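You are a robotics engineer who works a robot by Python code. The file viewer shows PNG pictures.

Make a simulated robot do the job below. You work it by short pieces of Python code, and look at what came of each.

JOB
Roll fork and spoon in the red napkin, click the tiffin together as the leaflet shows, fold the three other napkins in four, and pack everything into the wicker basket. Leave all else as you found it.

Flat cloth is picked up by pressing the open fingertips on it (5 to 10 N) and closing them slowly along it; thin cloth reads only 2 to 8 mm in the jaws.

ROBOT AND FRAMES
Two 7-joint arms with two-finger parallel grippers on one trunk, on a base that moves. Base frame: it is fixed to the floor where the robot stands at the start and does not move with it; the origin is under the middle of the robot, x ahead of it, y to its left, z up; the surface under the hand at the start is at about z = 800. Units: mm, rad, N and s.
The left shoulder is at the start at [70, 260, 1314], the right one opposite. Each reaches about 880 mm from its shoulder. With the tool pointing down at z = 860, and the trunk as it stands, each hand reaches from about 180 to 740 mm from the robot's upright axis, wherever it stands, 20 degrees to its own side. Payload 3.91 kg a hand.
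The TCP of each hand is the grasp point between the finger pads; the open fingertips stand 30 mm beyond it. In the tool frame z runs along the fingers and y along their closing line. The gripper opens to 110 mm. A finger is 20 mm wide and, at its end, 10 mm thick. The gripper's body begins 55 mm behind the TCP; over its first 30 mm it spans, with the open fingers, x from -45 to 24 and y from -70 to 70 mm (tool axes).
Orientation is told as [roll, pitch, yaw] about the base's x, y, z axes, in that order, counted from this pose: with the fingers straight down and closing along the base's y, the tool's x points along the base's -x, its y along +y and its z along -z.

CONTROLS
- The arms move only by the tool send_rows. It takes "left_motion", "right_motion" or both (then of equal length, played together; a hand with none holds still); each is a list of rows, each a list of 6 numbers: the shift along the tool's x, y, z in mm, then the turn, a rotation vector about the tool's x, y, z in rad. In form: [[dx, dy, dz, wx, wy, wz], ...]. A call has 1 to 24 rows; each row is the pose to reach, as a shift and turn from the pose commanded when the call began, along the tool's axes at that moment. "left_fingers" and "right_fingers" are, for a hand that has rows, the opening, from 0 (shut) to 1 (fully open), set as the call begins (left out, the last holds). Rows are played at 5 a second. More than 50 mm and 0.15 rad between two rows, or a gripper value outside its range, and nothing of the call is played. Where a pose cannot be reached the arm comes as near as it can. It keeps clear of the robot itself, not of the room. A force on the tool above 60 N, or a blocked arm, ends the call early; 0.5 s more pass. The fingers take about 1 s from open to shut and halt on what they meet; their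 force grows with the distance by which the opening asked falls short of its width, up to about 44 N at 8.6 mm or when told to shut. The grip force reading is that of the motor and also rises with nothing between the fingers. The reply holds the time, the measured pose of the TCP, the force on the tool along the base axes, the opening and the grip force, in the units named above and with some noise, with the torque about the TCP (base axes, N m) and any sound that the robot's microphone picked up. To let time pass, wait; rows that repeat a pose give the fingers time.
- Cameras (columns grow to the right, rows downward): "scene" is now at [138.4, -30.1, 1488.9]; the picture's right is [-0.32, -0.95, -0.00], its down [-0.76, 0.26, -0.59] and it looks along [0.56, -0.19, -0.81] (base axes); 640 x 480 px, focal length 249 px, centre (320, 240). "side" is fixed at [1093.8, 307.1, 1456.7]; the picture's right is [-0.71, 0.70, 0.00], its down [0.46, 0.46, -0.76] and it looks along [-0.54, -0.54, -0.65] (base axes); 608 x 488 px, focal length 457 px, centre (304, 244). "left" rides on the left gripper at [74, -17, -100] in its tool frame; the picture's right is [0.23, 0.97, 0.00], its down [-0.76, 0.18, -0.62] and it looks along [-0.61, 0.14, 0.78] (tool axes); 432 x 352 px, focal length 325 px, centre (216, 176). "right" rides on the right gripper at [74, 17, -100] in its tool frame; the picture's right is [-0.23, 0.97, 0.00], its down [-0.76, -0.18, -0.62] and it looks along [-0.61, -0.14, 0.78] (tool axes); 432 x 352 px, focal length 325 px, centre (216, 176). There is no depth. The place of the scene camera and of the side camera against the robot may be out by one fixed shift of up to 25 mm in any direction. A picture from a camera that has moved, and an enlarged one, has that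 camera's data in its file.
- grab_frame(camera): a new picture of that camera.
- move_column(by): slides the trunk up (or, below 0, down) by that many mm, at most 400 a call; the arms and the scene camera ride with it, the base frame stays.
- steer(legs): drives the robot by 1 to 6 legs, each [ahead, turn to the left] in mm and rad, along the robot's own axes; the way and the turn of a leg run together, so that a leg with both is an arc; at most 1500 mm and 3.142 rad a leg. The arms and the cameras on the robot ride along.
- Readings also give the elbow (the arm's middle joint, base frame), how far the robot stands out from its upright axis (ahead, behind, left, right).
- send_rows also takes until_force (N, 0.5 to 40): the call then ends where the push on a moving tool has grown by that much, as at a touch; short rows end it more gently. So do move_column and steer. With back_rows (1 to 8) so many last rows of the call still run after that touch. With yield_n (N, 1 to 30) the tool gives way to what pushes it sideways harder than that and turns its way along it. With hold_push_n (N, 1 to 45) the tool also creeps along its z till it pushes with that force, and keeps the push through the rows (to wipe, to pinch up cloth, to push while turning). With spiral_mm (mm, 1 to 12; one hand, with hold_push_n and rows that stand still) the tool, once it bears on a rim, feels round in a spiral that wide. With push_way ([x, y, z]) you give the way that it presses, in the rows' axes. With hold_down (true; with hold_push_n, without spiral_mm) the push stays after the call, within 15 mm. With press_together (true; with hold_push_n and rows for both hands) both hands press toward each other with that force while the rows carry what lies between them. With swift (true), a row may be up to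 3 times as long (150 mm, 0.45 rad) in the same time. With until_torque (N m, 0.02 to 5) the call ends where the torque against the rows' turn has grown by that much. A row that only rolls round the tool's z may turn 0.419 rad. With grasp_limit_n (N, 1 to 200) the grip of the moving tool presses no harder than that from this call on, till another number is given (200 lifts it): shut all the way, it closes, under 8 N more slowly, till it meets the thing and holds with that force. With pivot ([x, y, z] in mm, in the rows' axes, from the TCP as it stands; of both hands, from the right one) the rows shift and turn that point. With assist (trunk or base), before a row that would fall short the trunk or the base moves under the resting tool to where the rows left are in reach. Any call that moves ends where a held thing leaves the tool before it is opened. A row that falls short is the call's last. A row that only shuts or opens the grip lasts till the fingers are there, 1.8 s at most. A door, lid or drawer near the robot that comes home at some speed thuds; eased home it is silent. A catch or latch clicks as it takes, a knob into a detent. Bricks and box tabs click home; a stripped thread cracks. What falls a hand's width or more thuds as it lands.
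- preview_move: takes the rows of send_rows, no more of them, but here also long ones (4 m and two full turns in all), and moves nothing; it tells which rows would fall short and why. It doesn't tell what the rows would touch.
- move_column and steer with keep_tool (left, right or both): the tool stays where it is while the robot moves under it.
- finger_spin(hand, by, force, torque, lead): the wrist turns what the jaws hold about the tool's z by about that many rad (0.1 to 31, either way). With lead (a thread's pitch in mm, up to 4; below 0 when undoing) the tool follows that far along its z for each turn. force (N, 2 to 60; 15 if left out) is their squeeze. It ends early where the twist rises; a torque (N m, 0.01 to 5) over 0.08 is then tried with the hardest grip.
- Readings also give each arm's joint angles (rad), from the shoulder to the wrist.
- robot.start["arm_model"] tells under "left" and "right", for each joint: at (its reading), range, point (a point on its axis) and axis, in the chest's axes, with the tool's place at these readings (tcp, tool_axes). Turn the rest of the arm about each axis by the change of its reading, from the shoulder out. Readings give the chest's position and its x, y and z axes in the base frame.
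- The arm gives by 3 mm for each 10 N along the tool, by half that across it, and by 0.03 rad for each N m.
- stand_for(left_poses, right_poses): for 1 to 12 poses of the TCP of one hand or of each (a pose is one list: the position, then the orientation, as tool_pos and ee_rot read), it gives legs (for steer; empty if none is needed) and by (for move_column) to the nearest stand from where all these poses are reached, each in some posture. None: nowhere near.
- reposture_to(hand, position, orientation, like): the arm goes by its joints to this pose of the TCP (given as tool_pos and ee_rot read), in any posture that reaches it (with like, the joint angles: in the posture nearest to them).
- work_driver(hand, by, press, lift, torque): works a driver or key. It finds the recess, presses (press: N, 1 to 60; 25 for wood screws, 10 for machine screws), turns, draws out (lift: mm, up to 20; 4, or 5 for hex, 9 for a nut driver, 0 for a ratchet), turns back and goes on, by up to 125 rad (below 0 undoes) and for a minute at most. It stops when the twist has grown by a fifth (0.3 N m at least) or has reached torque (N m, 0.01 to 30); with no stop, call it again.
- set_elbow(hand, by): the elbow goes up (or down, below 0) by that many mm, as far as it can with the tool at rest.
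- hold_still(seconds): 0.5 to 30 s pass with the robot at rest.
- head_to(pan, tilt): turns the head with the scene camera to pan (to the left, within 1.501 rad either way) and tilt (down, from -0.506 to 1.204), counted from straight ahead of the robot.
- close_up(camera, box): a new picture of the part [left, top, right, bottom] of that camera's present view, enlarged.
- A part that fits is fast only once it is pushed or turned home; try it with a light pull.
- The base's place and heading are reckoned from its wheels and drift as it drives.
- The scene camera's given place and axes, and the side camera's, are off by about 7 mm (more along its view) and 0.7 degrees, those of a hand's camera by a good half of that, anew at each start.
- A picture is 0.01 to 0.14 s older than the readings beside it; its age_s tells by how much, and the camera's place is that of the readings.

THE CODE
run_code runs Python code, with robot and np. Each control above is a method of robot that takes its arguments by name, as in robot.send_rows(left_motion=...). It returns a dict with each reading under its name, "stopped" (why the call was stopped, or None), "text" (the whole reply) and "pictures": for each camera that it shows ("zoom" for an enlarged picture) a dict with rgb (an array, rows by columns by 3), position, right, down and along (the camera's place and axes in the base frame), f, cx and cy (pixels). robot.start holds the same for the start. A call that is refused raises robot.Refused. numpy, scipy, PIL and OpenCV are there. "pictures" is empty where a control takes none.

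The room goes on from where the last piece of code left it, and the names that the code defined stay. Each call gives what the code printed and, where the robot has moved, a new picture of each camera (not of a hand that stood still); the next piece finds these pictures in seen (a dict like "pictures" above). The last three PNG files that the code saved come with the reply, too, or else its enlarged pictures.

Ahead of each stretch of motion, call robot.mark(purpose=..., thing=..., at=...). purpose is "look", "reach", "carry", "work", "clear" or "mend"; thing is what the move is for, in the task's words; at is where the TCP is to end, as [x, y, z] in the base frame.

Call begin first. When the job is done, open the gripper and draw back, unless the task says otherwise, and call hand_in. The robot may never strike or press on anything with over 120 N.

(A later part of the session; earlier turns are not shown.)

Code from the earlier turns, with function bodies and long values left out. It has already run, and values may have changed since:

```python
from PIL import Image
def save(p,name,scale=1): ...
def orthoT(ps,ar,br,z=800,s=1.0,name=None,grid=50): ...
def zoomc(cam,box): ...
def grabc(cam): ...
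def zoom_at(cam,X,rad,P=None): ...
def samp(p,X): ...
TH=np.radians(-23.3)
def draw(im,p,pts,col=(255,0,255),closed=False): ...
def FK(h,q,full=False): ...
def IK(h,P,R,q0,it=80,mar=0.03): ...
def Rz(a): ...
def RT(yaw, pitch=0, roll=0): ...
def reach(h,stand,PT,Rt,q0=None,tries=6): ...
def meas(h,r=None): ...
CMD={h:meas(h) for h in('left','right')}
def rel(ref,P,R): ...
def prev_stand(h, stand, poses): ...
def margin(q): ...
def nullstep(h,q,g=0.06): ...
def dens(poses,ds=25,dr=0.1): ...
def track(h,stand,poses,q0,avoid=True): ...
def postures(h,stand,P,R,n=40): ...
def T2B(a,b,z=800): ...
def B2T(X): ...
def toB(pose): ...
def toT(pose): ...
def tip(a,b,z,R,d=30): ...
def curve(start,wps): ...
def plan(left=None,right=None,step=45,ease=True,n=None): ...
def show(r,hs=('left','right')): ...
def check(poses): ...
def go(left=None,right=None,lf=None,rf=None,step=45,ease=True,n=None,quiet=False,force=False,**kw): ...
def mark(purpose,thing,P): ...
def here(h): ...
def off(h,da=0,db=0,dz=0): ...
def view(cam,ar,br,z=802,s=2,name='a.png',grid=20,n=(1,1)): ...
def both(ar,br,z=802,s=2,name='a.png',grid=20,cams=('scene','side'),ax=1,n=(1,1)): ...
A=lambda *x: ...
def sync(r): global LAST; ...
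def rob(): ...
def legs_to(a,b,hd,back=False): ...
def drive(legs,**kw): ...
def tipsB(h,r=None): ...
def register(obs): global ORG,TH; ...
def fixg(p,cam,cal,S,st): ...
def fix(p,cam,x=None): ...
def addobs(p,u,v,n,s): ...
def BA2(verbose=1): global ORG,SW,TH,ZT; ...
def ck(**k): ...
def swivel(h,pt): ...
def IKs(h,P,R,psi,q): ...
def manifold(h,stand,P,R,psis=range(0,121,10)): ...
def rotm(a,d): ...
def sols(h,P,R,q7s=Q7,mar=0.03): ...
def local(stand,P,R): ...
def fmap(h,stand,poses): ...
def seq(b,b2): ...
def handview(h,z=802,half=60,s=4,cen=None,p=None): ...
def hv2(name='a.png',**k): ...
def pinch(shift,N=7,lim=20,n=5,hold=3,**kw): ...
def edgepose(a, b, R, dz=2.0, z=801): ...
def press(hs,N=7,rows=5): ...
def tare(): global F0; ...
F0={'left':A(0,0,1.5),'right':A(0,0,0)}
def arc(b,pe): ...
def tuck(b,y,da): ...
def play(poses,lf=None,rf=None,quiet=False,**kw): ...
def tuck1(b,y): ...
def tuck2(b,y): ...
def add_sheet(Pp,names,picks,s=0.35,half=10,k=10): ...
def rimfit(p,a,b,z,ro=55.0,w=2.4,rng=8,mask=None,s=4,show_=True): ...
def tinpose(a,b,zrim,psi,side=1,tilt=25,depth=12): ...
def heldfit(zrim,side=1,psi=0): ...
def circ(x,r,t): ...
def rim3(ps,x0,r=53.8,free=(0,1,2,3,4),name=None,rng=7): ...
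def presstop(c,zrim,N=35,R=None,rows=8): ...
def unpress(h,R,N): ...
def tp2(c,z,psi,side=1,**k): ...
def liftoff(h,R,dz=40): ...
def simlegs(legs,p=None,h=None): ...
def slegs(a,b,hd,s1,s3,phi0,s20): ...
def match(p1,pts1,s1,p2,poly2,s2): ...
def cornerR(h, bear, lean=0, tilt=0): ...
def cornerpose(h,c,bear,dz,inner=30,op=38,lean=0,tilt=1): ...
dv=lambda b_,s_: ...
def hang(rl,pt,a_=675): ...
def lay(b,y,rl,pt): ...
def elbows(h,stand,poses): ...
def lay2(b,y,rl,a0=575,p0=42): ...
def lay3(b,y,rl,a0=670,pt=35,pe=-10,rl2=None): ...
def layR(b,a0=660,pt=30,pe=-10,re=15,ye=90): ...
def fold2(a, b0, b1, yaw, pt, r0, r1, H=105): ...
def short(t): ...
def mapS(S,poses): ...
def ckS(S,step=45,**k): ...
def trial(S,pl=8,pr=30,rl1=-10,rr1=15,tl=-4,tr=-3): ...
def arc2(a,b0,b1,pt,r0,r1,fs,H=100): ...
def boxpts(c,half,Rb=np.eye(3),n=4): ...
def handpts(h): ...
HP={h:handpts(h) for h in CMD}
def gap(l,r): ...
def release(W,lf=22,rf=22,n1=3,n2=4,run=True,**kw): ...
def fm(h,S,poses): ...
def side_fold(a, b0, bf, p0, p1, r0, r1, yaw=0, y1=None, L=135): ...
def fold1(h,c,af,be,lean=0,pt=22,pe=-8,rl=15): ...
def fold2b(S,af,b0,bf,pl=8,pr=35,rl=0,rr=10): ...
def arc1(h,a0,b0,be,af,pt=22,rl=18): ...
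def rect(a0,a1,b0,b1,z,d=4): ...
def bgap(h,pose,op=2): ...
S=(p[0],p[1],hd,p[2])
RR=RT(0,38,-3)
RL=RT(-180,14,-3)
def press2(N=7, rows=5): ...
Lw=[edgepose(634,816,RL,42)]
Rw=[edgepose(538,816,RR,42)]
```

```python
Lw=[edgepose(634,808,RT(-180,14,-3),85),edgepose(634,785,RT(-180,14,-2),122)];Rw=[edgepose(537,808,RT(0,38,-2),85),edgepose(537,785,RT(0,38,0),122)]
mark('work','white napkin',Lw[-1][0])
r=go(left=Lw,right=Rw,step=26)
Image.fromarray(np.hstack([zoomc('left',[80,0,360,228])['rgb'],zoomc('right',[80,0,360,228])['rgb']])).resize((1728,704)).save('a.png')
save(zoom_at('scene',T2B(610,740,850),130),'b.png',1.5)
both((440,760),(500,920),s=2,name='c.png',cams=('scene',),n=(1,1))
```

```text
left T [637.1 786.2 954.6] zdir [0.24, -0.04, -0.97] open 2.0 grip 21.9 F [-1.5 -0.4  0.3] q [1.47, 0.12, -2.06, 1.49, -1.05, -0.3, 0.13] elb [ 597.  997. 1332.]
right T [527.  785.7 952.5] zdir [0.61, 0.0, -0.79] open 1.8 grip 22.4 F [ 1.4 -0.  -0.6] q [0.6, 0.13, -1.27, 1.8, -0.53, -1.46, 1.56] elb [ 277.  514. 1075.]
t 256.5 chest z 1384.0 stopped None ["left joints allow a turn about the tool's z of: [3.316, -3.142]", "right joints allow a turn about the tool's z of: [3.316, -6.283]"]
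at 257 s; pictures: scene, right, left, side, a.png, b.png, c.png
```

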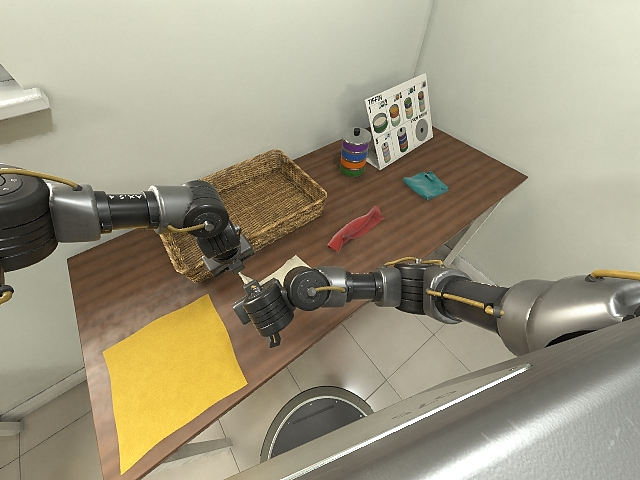

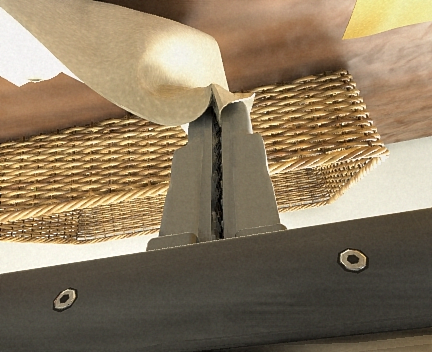

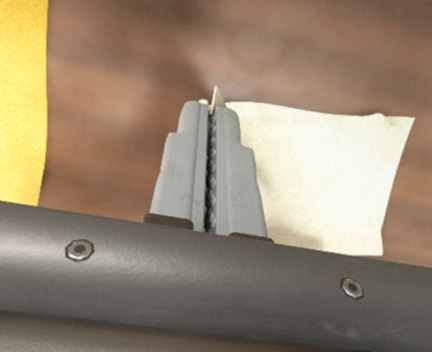

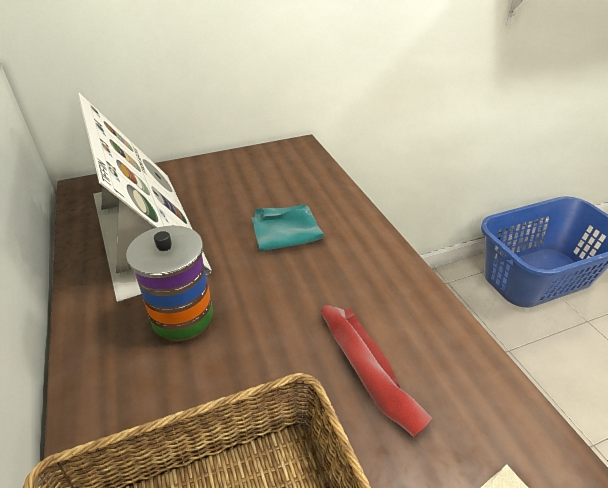

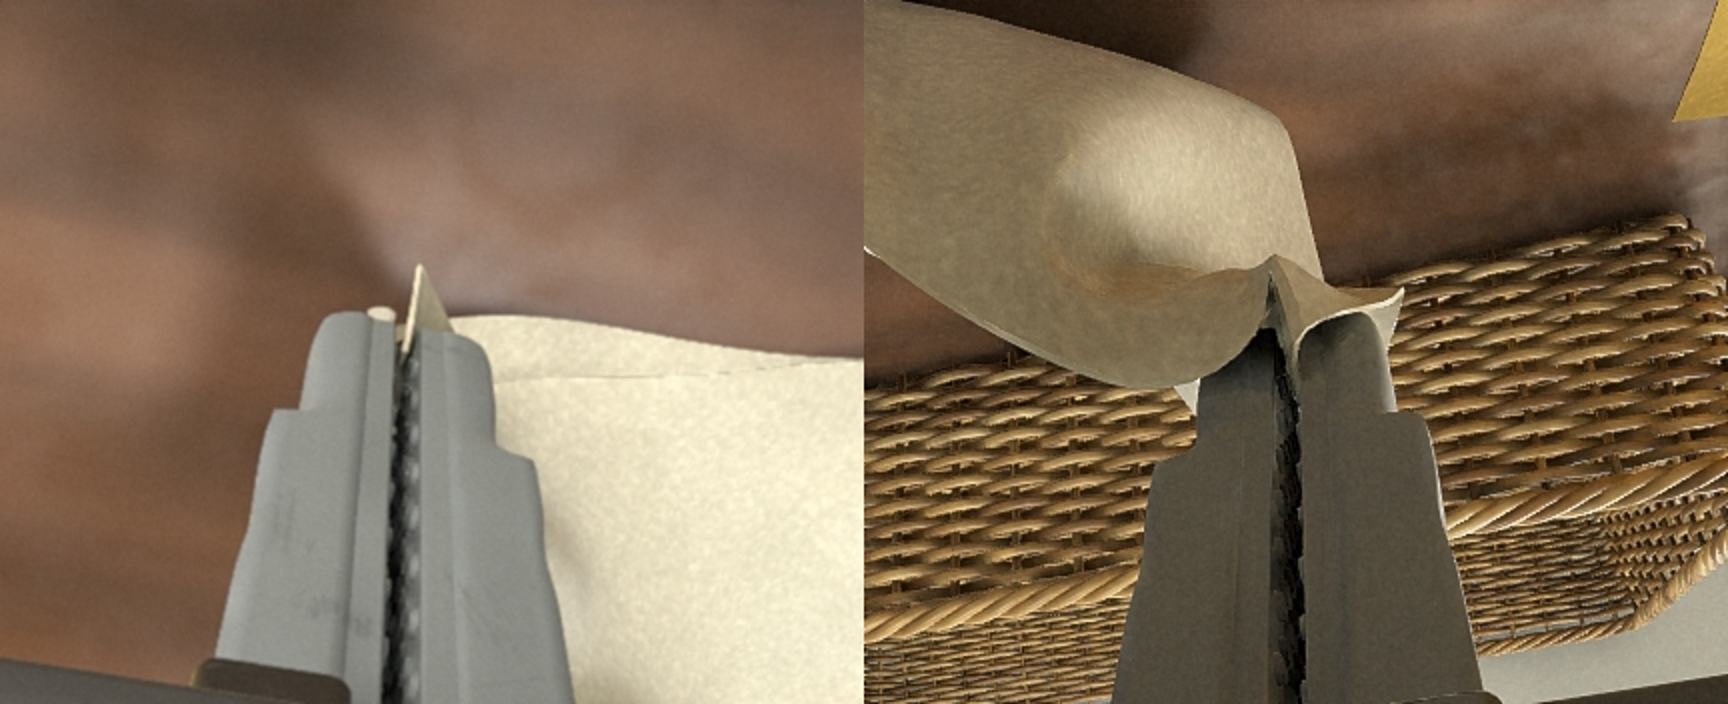

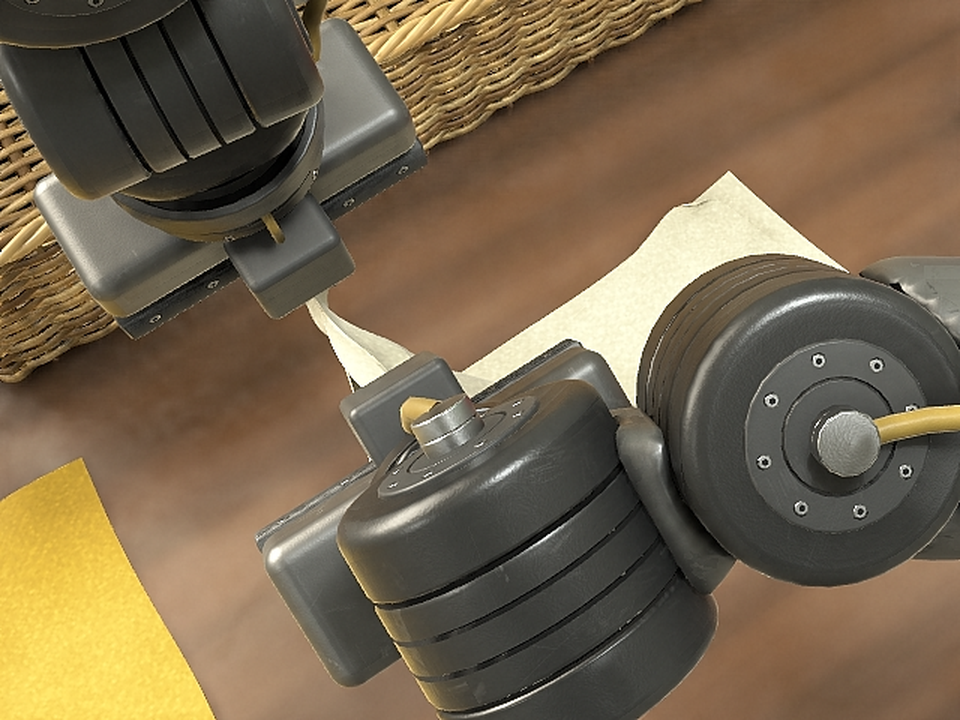

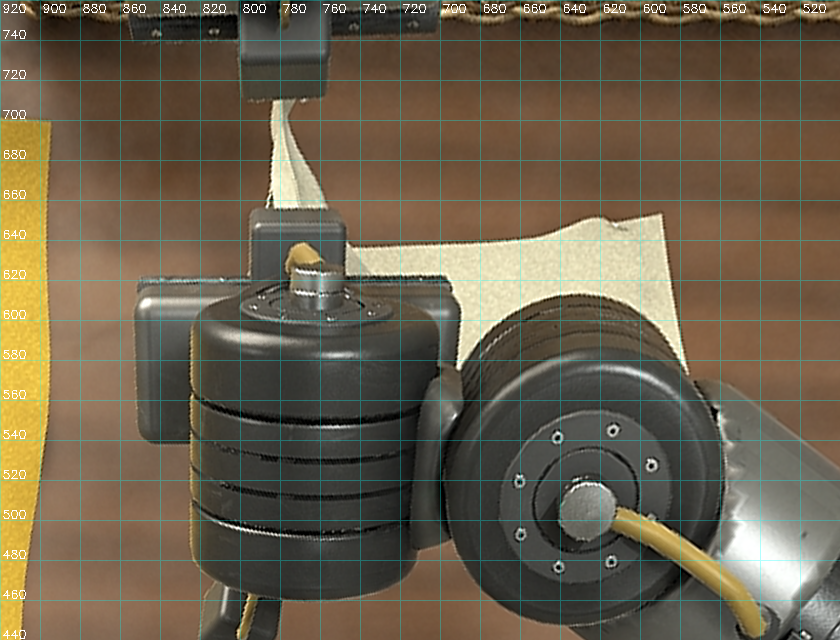

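```python
Pl=grabc('left');orthoT(Pl,(460,700),(520,840),803,3,'a.png',20)
Pr=grabc('right');orthoT(Pr,(460,700),(520,840),803,3,'b.png',20)
```

```text
at 257 s; pictures: a.png, b.png
```

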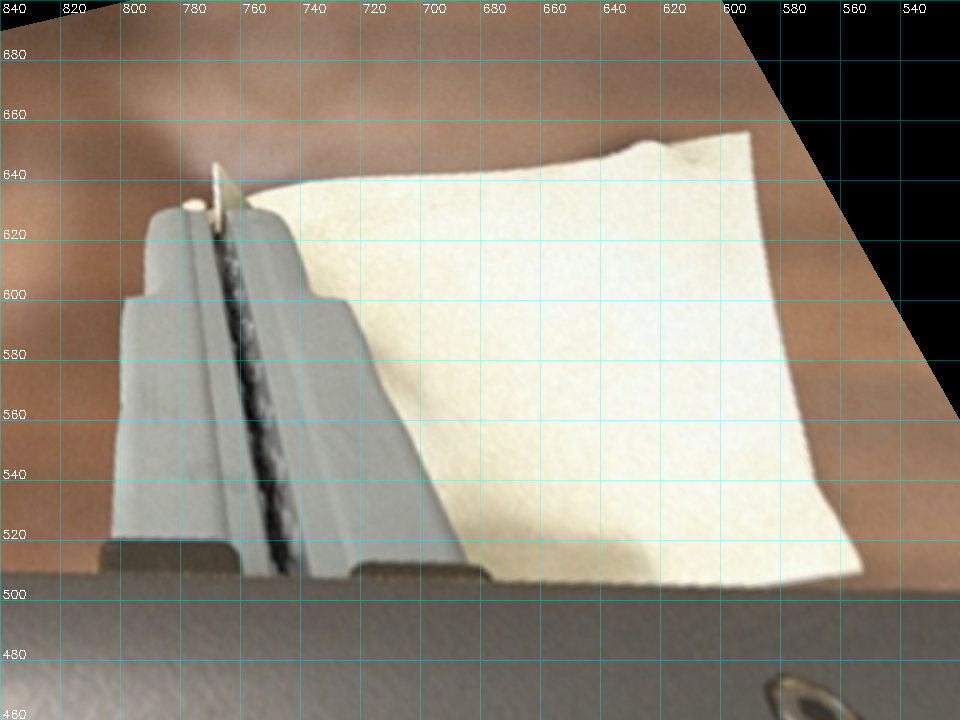

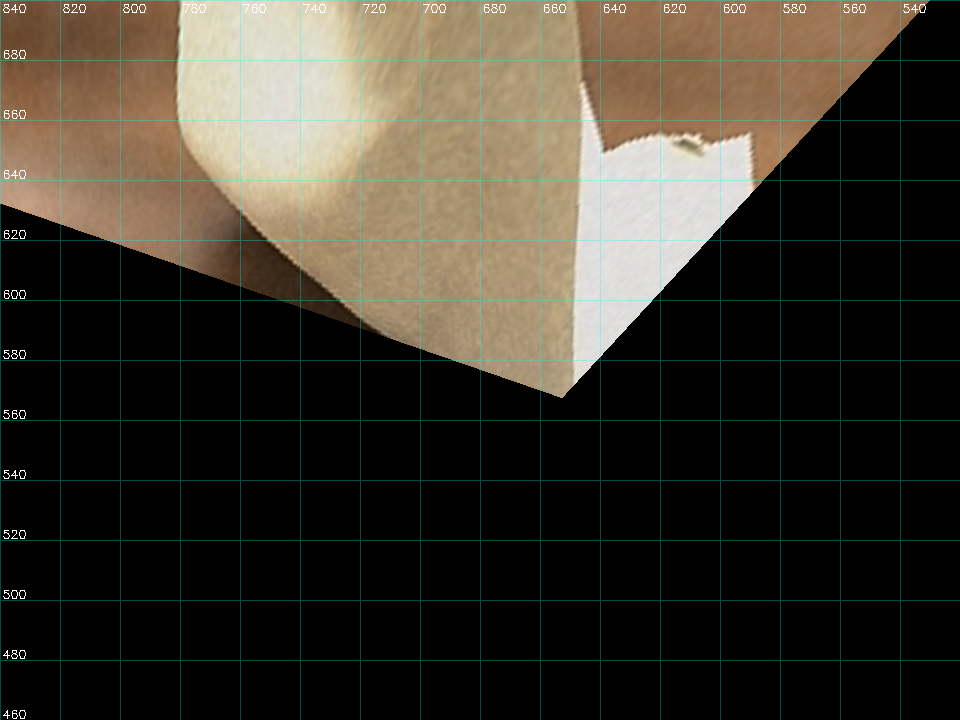

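```python
for rl in(0,-8,-16):
  for pl in(14,18):
    Lw=[edgepose(631,735,RT(-178,14,rl*.3),112),edgepose(626,660,RT(-175,pl,rl*.7),66),edgepose(623,604,RT(-172,pl,rl),12)]
    Rw=[edgepose(535,730,RT(2,38,3),112),edgepose(531,647,RT(5,38+pl-14,7),66),edgepose(529,586,RT(8,38+pl-14,10),12)]
    W=dict(left=[edgepose(624,596,RT(-172,pl,rl),12),edgepose(626,584,RT(-172,pl,rl-4),19),edgepose(626,590,RT(-172,pl,rl-8),60)],right=[edgepose(530,578,RT(8,38,10),12),edgepose(531,566,RT(8,38,10),19),edgepose(522,560,RT(8,38,10),60)])
    ps=plan(left=Lw,right=Rw,step=26)
    print(rl,pl,short(check(ps)),min(gap(l,r) for l,r in zip(ps['left'],ps['right'])),'|',short(check(plan(left=Lw+W['left'][:2],right=Rw+W['right'][:2],step=20))))
```

```text
0 14 l:8, 10, 11 the arm would meet the robot 4.0 42.6 | l:9, 11, 12, 1 the arm would meet the robot 4.0
0 18 l:9, 10, 11 the arm would meet the robot 20.0 40.5 | l:12, 13, 14,  the arm would meet the robot 13.0
-8 14 l:10, 11 the arm would meet the robot 13.0 42.8 | l:11, 12, 13,  the arm would meet the robot 6.0
-8 18 l:10 the arm would meet the robot 6.0 41.2 | l:12, 13, 14,  the arm would meet the robot 4.0
-16 14 OK 42.9 | OK
-16 18 OK 41.6 | OK
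at 257 s; pictures: scene, side
```

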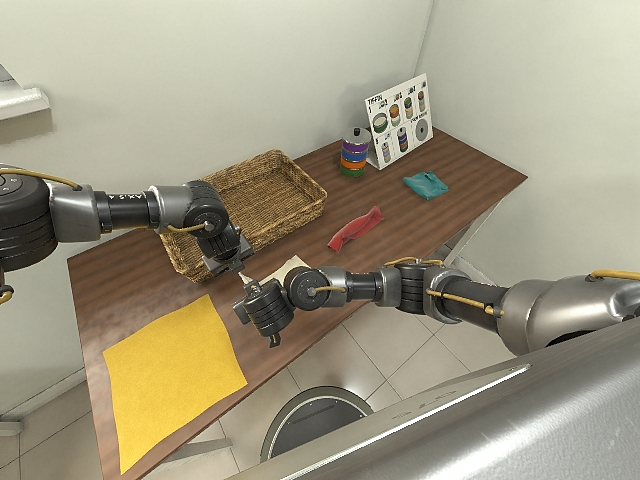

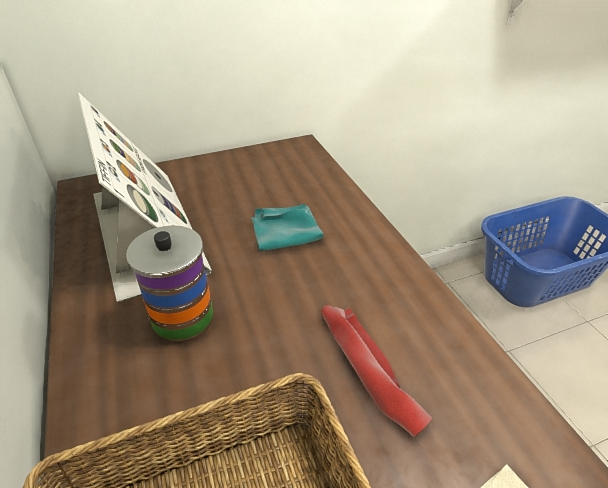

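```python
rl,pl=-16,14
Lw=[edgepose(631,735,RT(-178,14,rl*.3),112),edgepose(626,660,RT(-175,pl,rl*.7),66),edgepose(623,604,RT(-172,pl,rl),12)]
Rw=[edgepose(535,730,RT(2,38,3),112),edgepose(531,647,RT(5,38,7),66),edgepose(529,586,RT(8,38,10),12)]
mark('work','white napkin',Lw[-1][0])
r=go(left=Lw,right=Rw,step=26)
hv2('a.png',half=70,z=804,s=4)
both((440,760),(500,820),s=2.5,name='c.png',cams=('scene',),n=(1,1))
```

```text
left T [625.8 614.2 842.6] zdir [0.24, -0.27, -0.93] open 2.0 grip 22.3 F [-2.4 -1.1  0.5] q [1.11, -0.3, -2.08, 0.58, -0.68, -0.14, -0.09] elb [ 487.  870. 1215.]
right T [518.7 582.5 842. ] zdir [0.62, 0.14, -0.77] open 1.8 grip 22.1 F [1.7 1.3 1.9] q [0.64, 0.61, -1.46, 1.65, -0.15, -0.71, 1.33] elb [ 204.  358. 1124.]
t 259.6 chest z 1384.3 stopped None ["left joints allow a turn about the tool's z of: [3.316, -3.665]", "right joints allow a turn about the tool's z of: [2.967, -5.061]"]
at 260 s; pictures: scene, right, left, side, a.png, c.png
```

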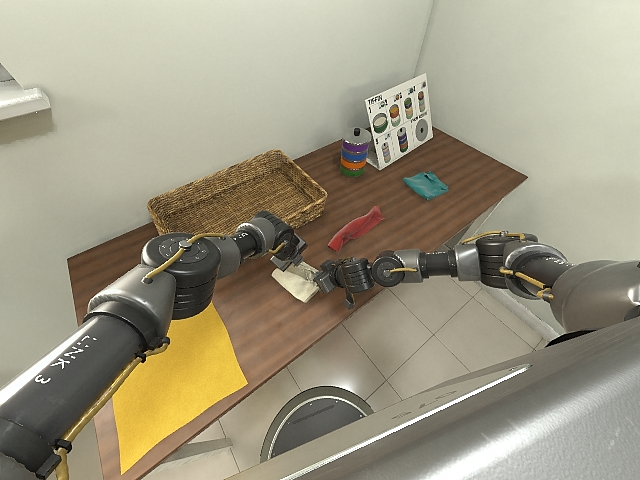

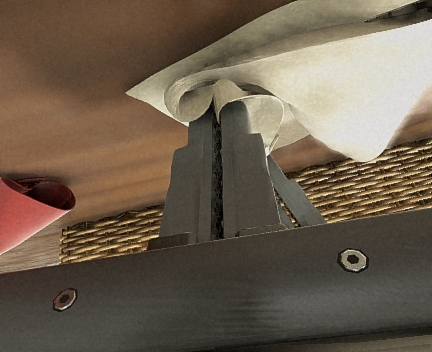

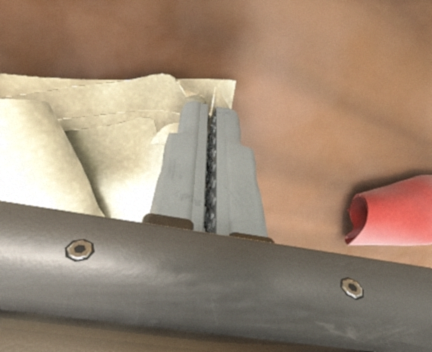

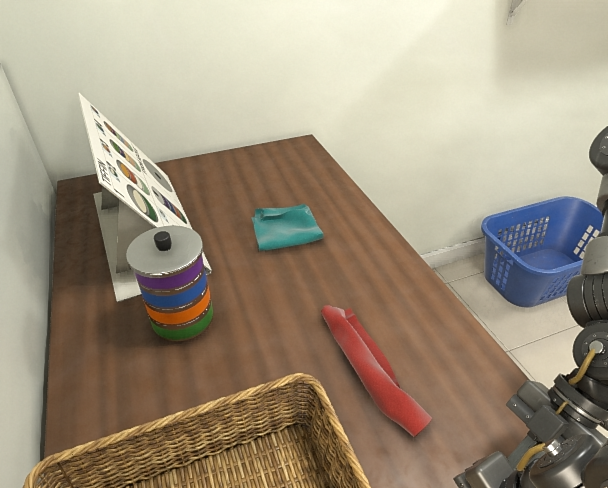

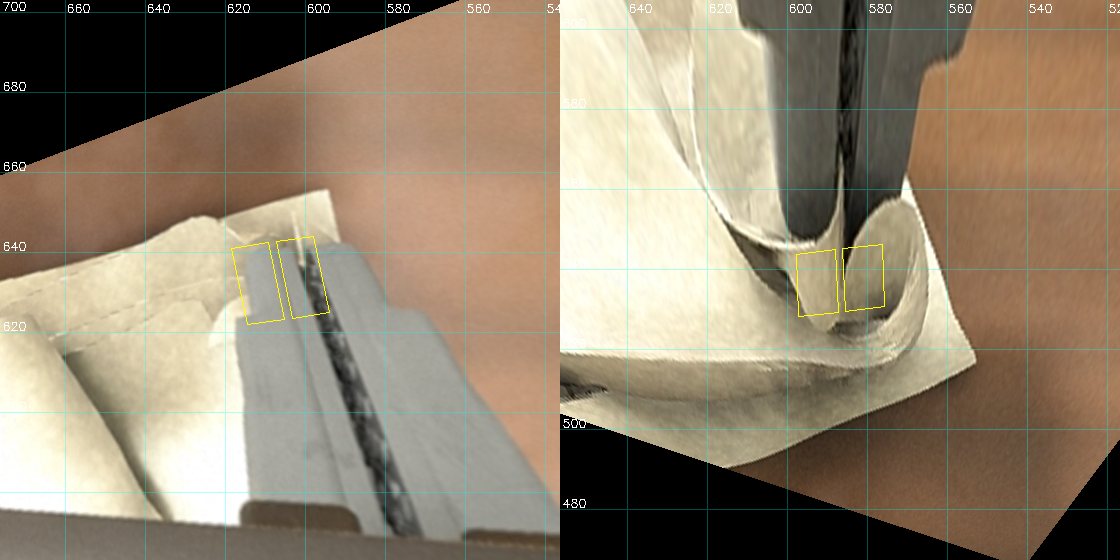

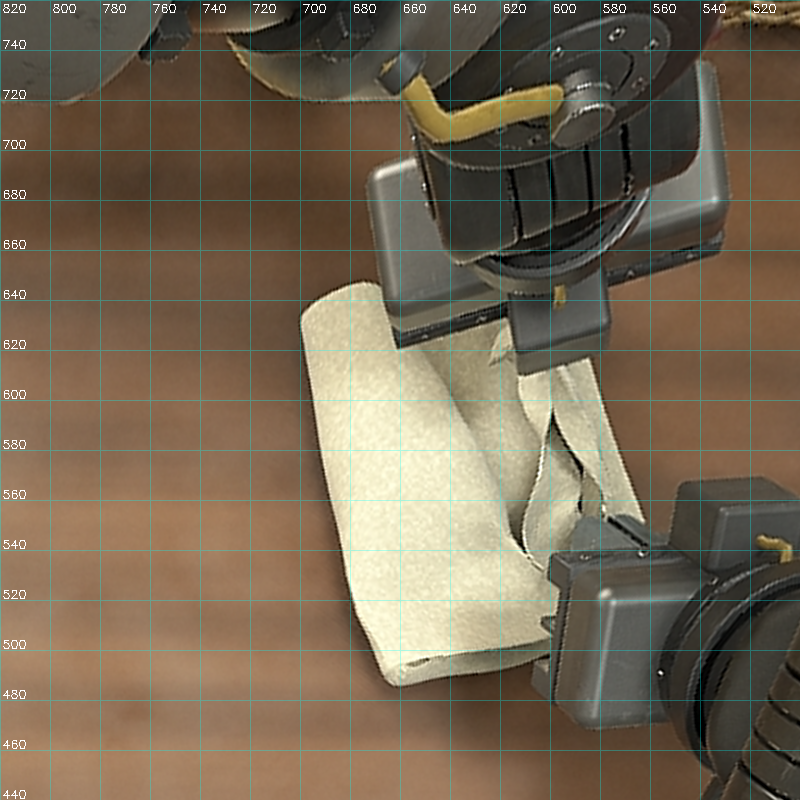

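```python
Zs=zoom_at('scene',T2B(570,640,815),85);save(Zs,'a.png',2)
Zr=zoomc('right',[110,0,432,262]);save(Zr,'b.png',3)
Zl=zoomc('left',[0,30,260,242]);save(Zl,'c.png',3)
```

```text
at 260 s; pictures: a.png, b.png, c.png
```

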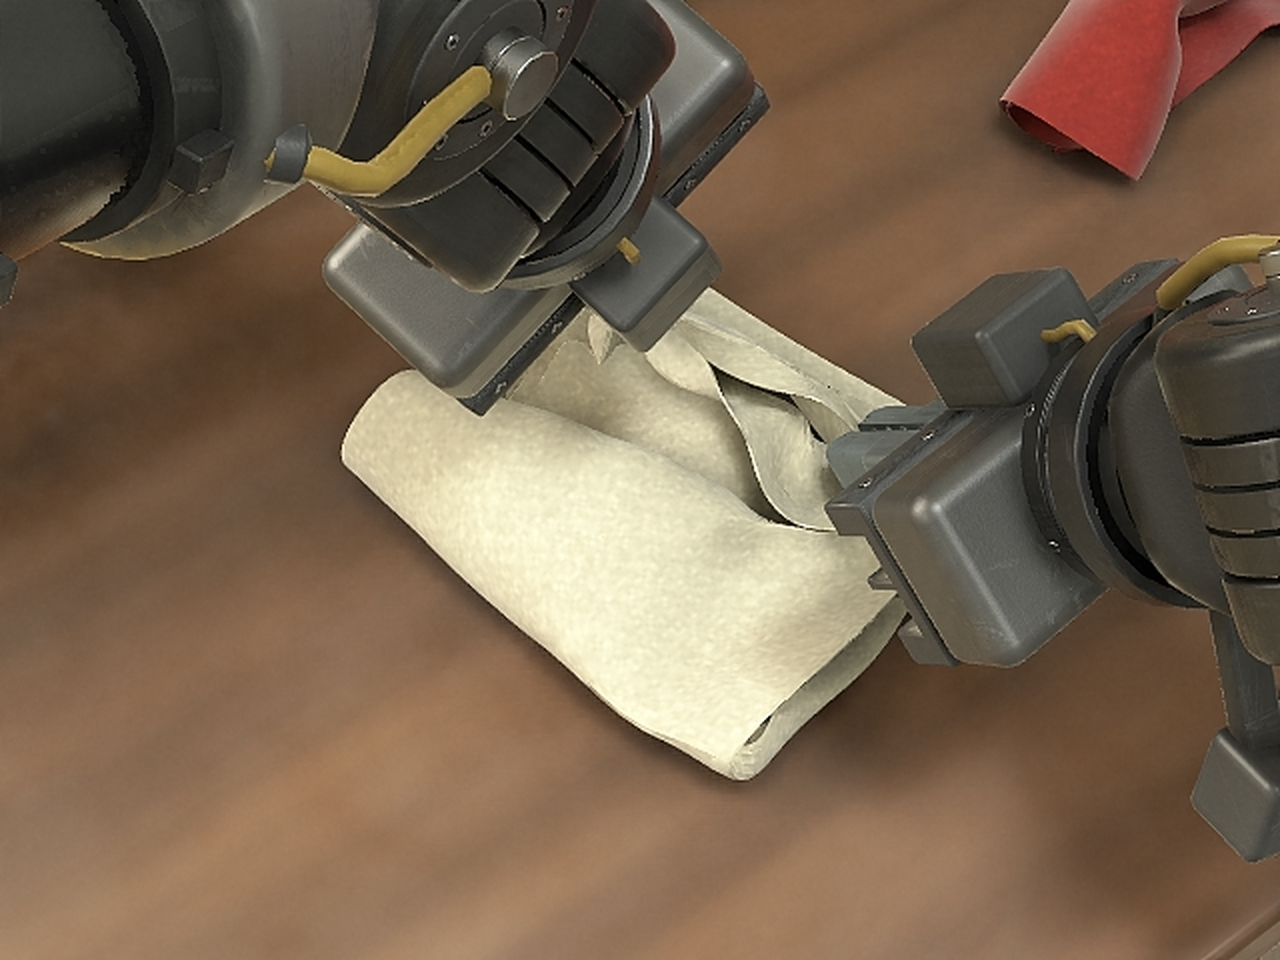

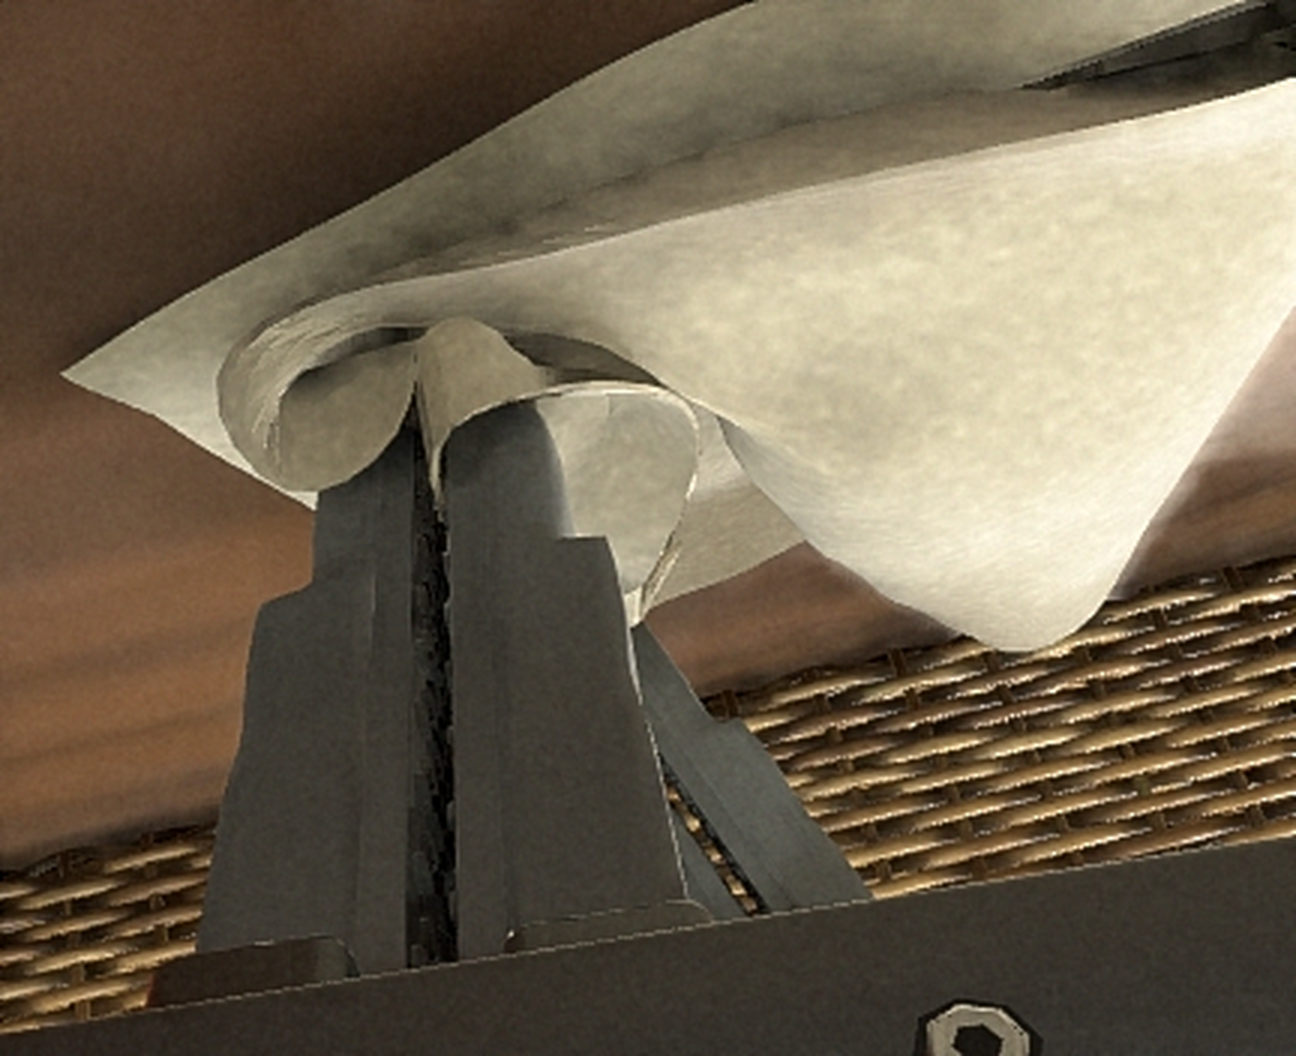

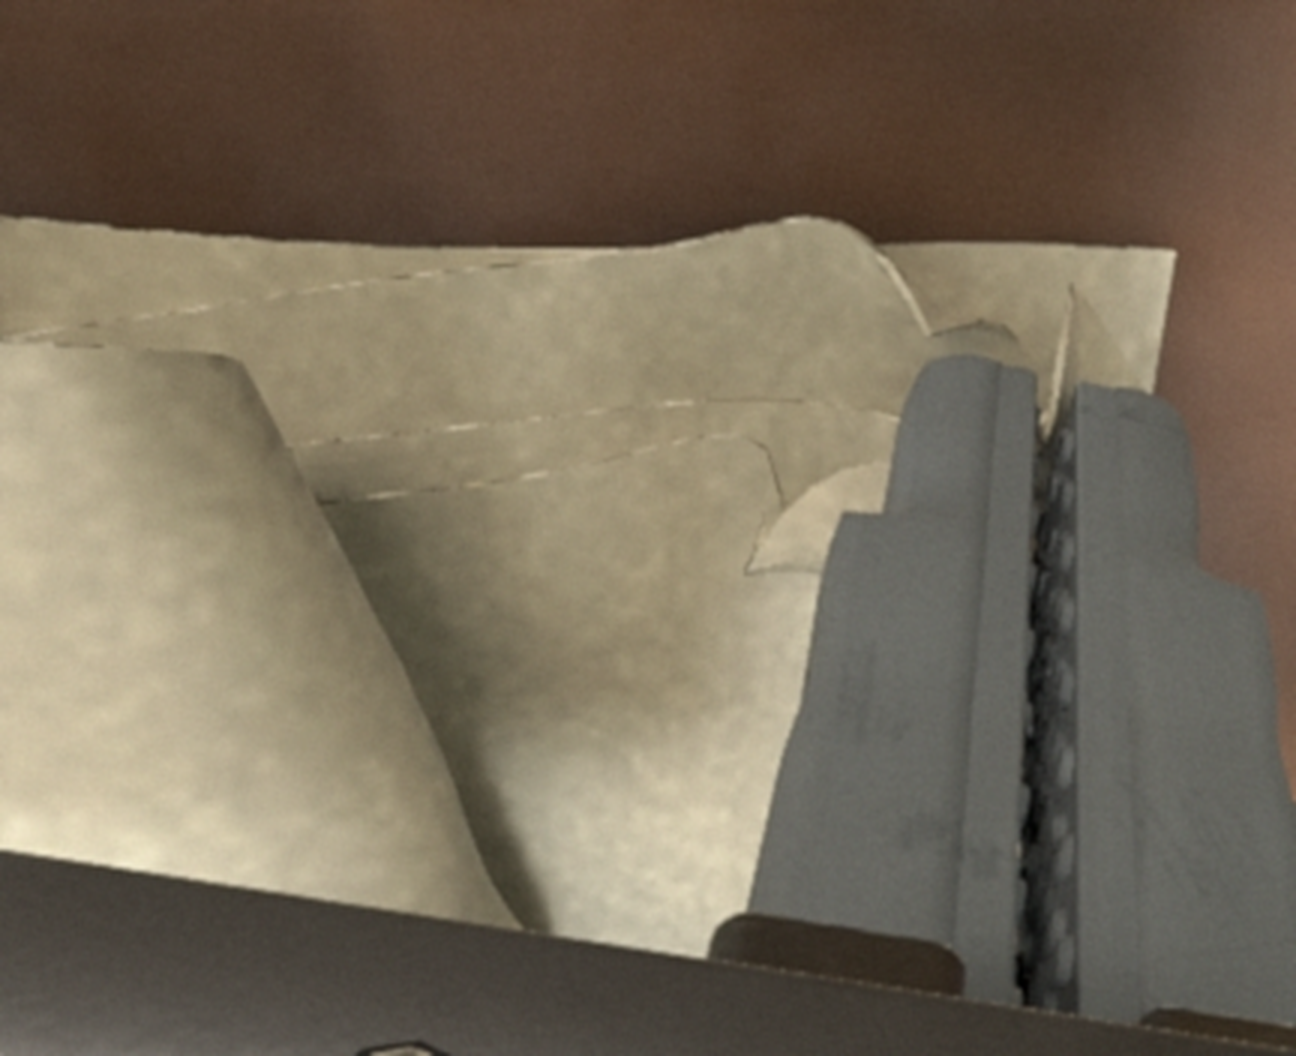

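```python
u=A(-0.12,0.993)
def sp(c,s,z,R): q=A(*c)+s*u;return edgepose(q[0],q[1],R,z)
path=[(50,62,-11,8),(120,108,-5,3),(166,96,-2,0),(168,62,-2,2),(128,42,-5,10),(70,30,-9,20)]
Lw=[sp((623,604),s,z,RT(-172,14,a)) for s,z,a,b in path];Rw=[sp((529,586),s,z,RT(8,38,b)) for s,z,a,b in path]
Le=sp((623,604),16,14,RT(-172,14,-14));Re=sp((529,586),24,14,RT(8,38,27))
ps=plan(left=Lw+[Le],right=Rw+[Re],step=26)
print(len(ps['left']),short(check(ps)),min(gap(l,r) for l,r in zip(ps['left'],ps['right'])),(HP['right']@Re[1].T+Re[0])[:,2].min().round())
if short(check(ps))=='OK':
    mark('mend','white napkin',Lw[-1][0])
    r=go(left=Lw,right=Rw,step=26)
    both((440,760),(500,820),s=2.5,name='c.png',cams=('scene',),n=(1,1))
    Image.fromarray(np.hstack([grabc('left')['rgb'],grabc('right')['rgb']])).resize((1728,704)).save('a.png')
```

```text
17 OK 42.8 810.0
left T [616.7 679.1 862.2] zdir [0.25, -0.15, -0.96] open 2.0 grip 22.7 F [-2.2 -0.5  0.2] q [1.2, -0.12, -2.01, 0.99, -0.86, -0.33, 0.02] elb [ 538.  922. 1238.]
right T [509.7 646.8 859.1] zdir [0.62, 0.27, -0.74] open 1.8 grip 22.3 F [ 1.4  1.1 -0.4] q [0.89, 0.54, -1.89, 1.72, 0.03, -0.68, 1.67] elb [ 267.  362. 1162.]
t 263.0 chest z 1384.5 stopped None ["left joints allow a turn about the tool's z of: [3.316, -4.887]", "right joints allow a turn about the tool's z of: [2.618, -5.061]"]
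at 263 s; pictures: scene, right, left, side, c.png, a.png
```

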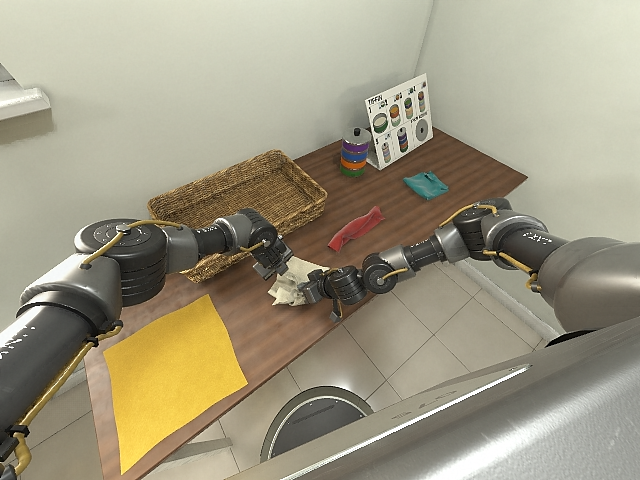

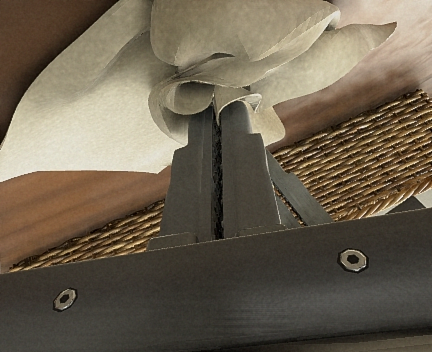

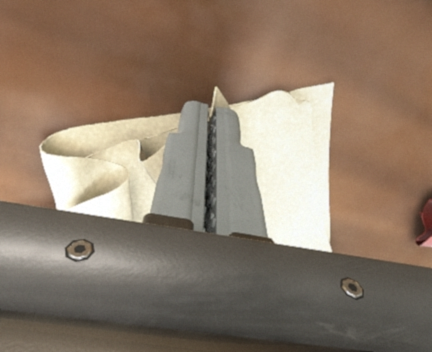

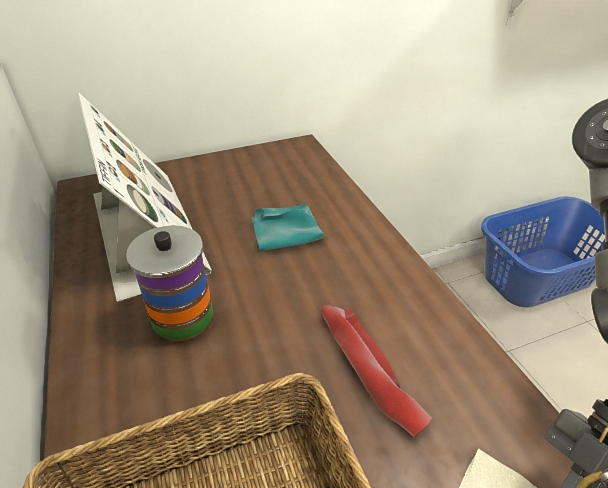

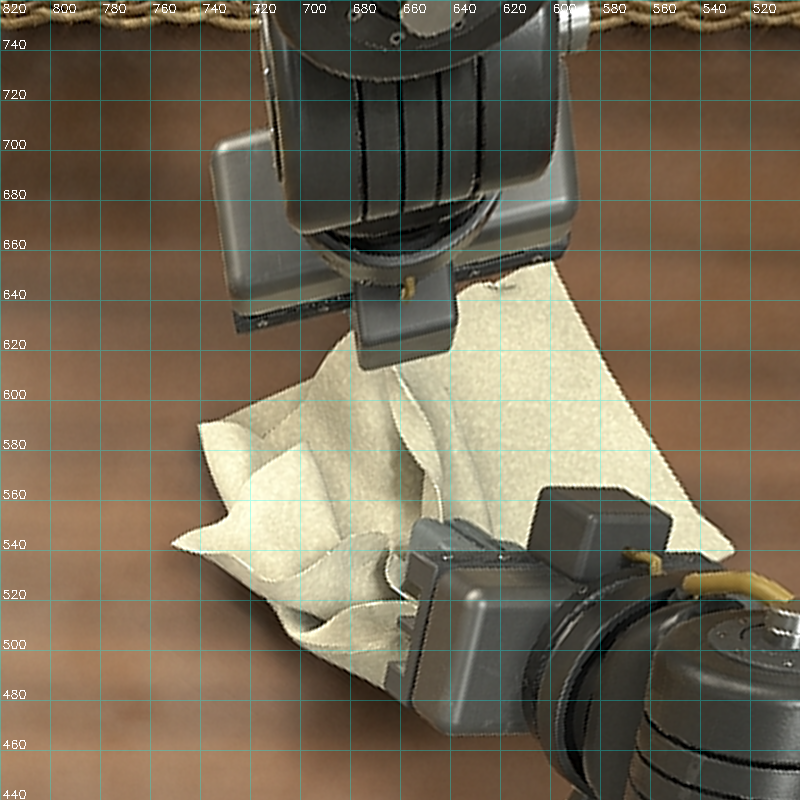

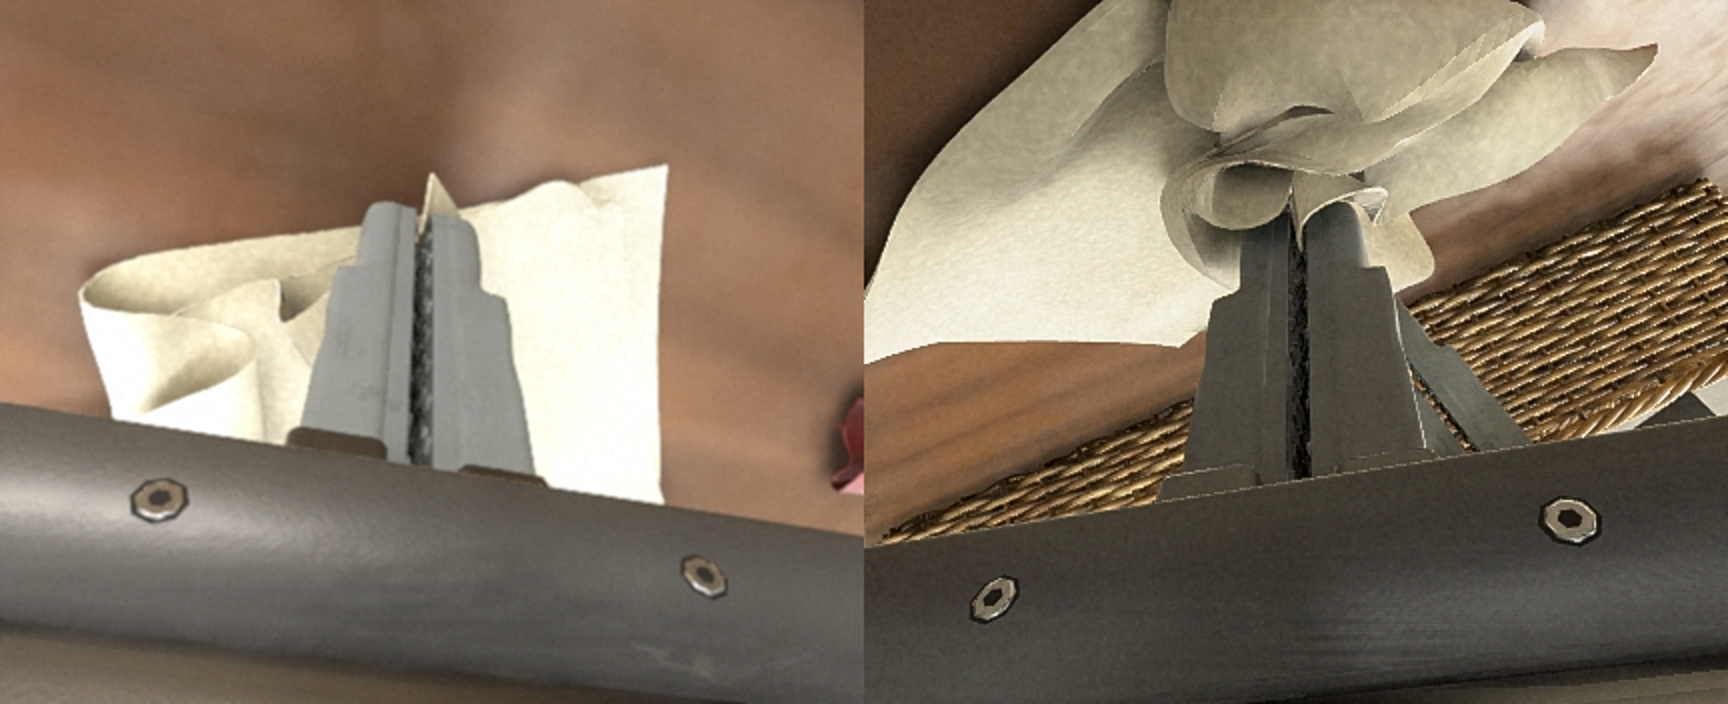

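```python
for be in(850,865,880):
    Lw=[edgepose(620,715,RT(-175,14,-5),85),edgepose(628,790,RT(-178,14,-3),85),edgepose(634,be,RT(-180,14,-5),22)]
    Rw=[edgepose(525,705,RT(5,38,10),80),edgepose(532,790,RT(2,38,3),75),edgepose(538,be,RT(0,38,0),22)]
    ps=plan(left=Lw,right=Rw,step=24);print(be,short(check(ps)),min(gap(l,r) for l,r in zip(ps['left'],ps['right'])))
save(zoom_at('scene',T2B(570,640,815),110),'a.png',2)
```

```text
850 OK 42.8
865 OK 42.8
880 OK 42.8
at 263 s; pictures: scene, side, a.png
```

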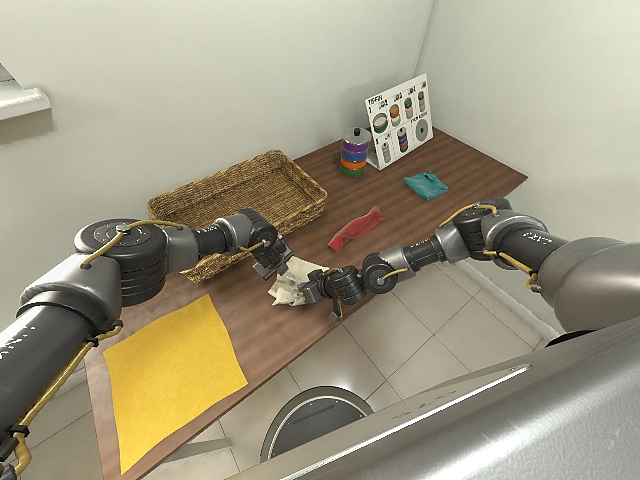

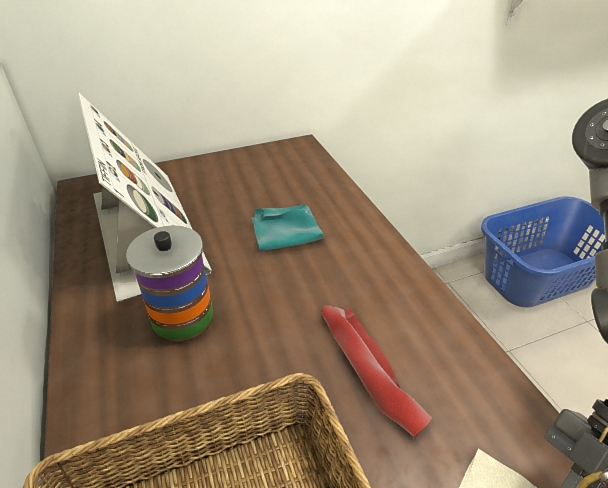

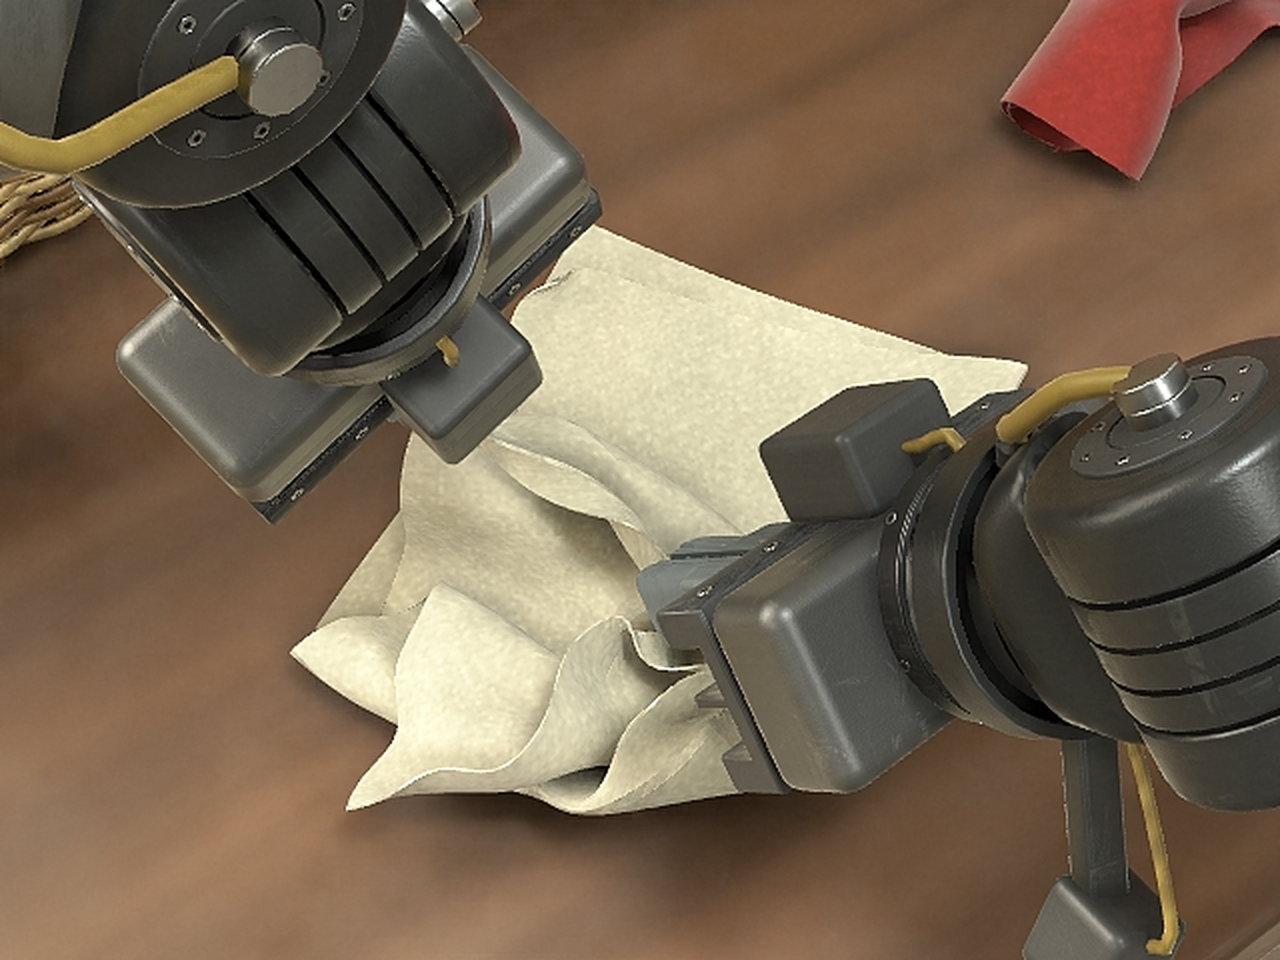

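```python
Zs=zoom_at('scene',T2B(545,735,810),45);save(Zs,'a.png',1.5)
Zr=zoomc('right',[270,0,420,122]);save(Zr,'b.png',2)
Sh=(S[0],S[1],S[2],1425)
for y in(90,-90): fmap('right',Sh,[tip(625,570,z,RT(y,p,0)) for z,p in((1097,35),(1000,30),(900,15))])
fmap('left',Sh,[tip(625,835,z,RT(-90,p,r_)) for z,p,r_ in((1097,35,-20),(1097,42,-10),(1000,35,-20),(900,15,-20))])
```

```text
-3        -2        -1        0         1         2         3
 608  570 1122 p  35 |       ddddddddddd                    dOOOO                  |
 610  570 1026 p  30 | dddddddddddddddddddddddddddd dddddOOOOOOO                   |
 617  570  929 p  15 |  dddddddddddddddddddddddddddddddOOOOOOOO                    |
                      -3        -2        -1        0         1         2         3
 608  570 1122 p  35 |       OOOO                           dddddddddddd           |
 610  570 1026 p  30 | dddOOOOOO                    dddddddddddddddddddddddddddddd |
 617  570  929 p  15 | dOOOOOOOO                        dddddddddddddddddddddddddd |
                      -3        -2        -1        0         1         2         3
 608  843 1120 p  35 |                      Oddd                                   |
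 605  839 1119 p  42 |                          OOddd                          O   |
 608  843 1023 p  35 |       ddddddddddddddddddddddddddddddddddddddOOOOOOO         |
 617  845  927 p  15 |          ddddddddddddddddddddddddddddddOOOOOOO              |
at 263 s; pictures: a.png, b.png
```

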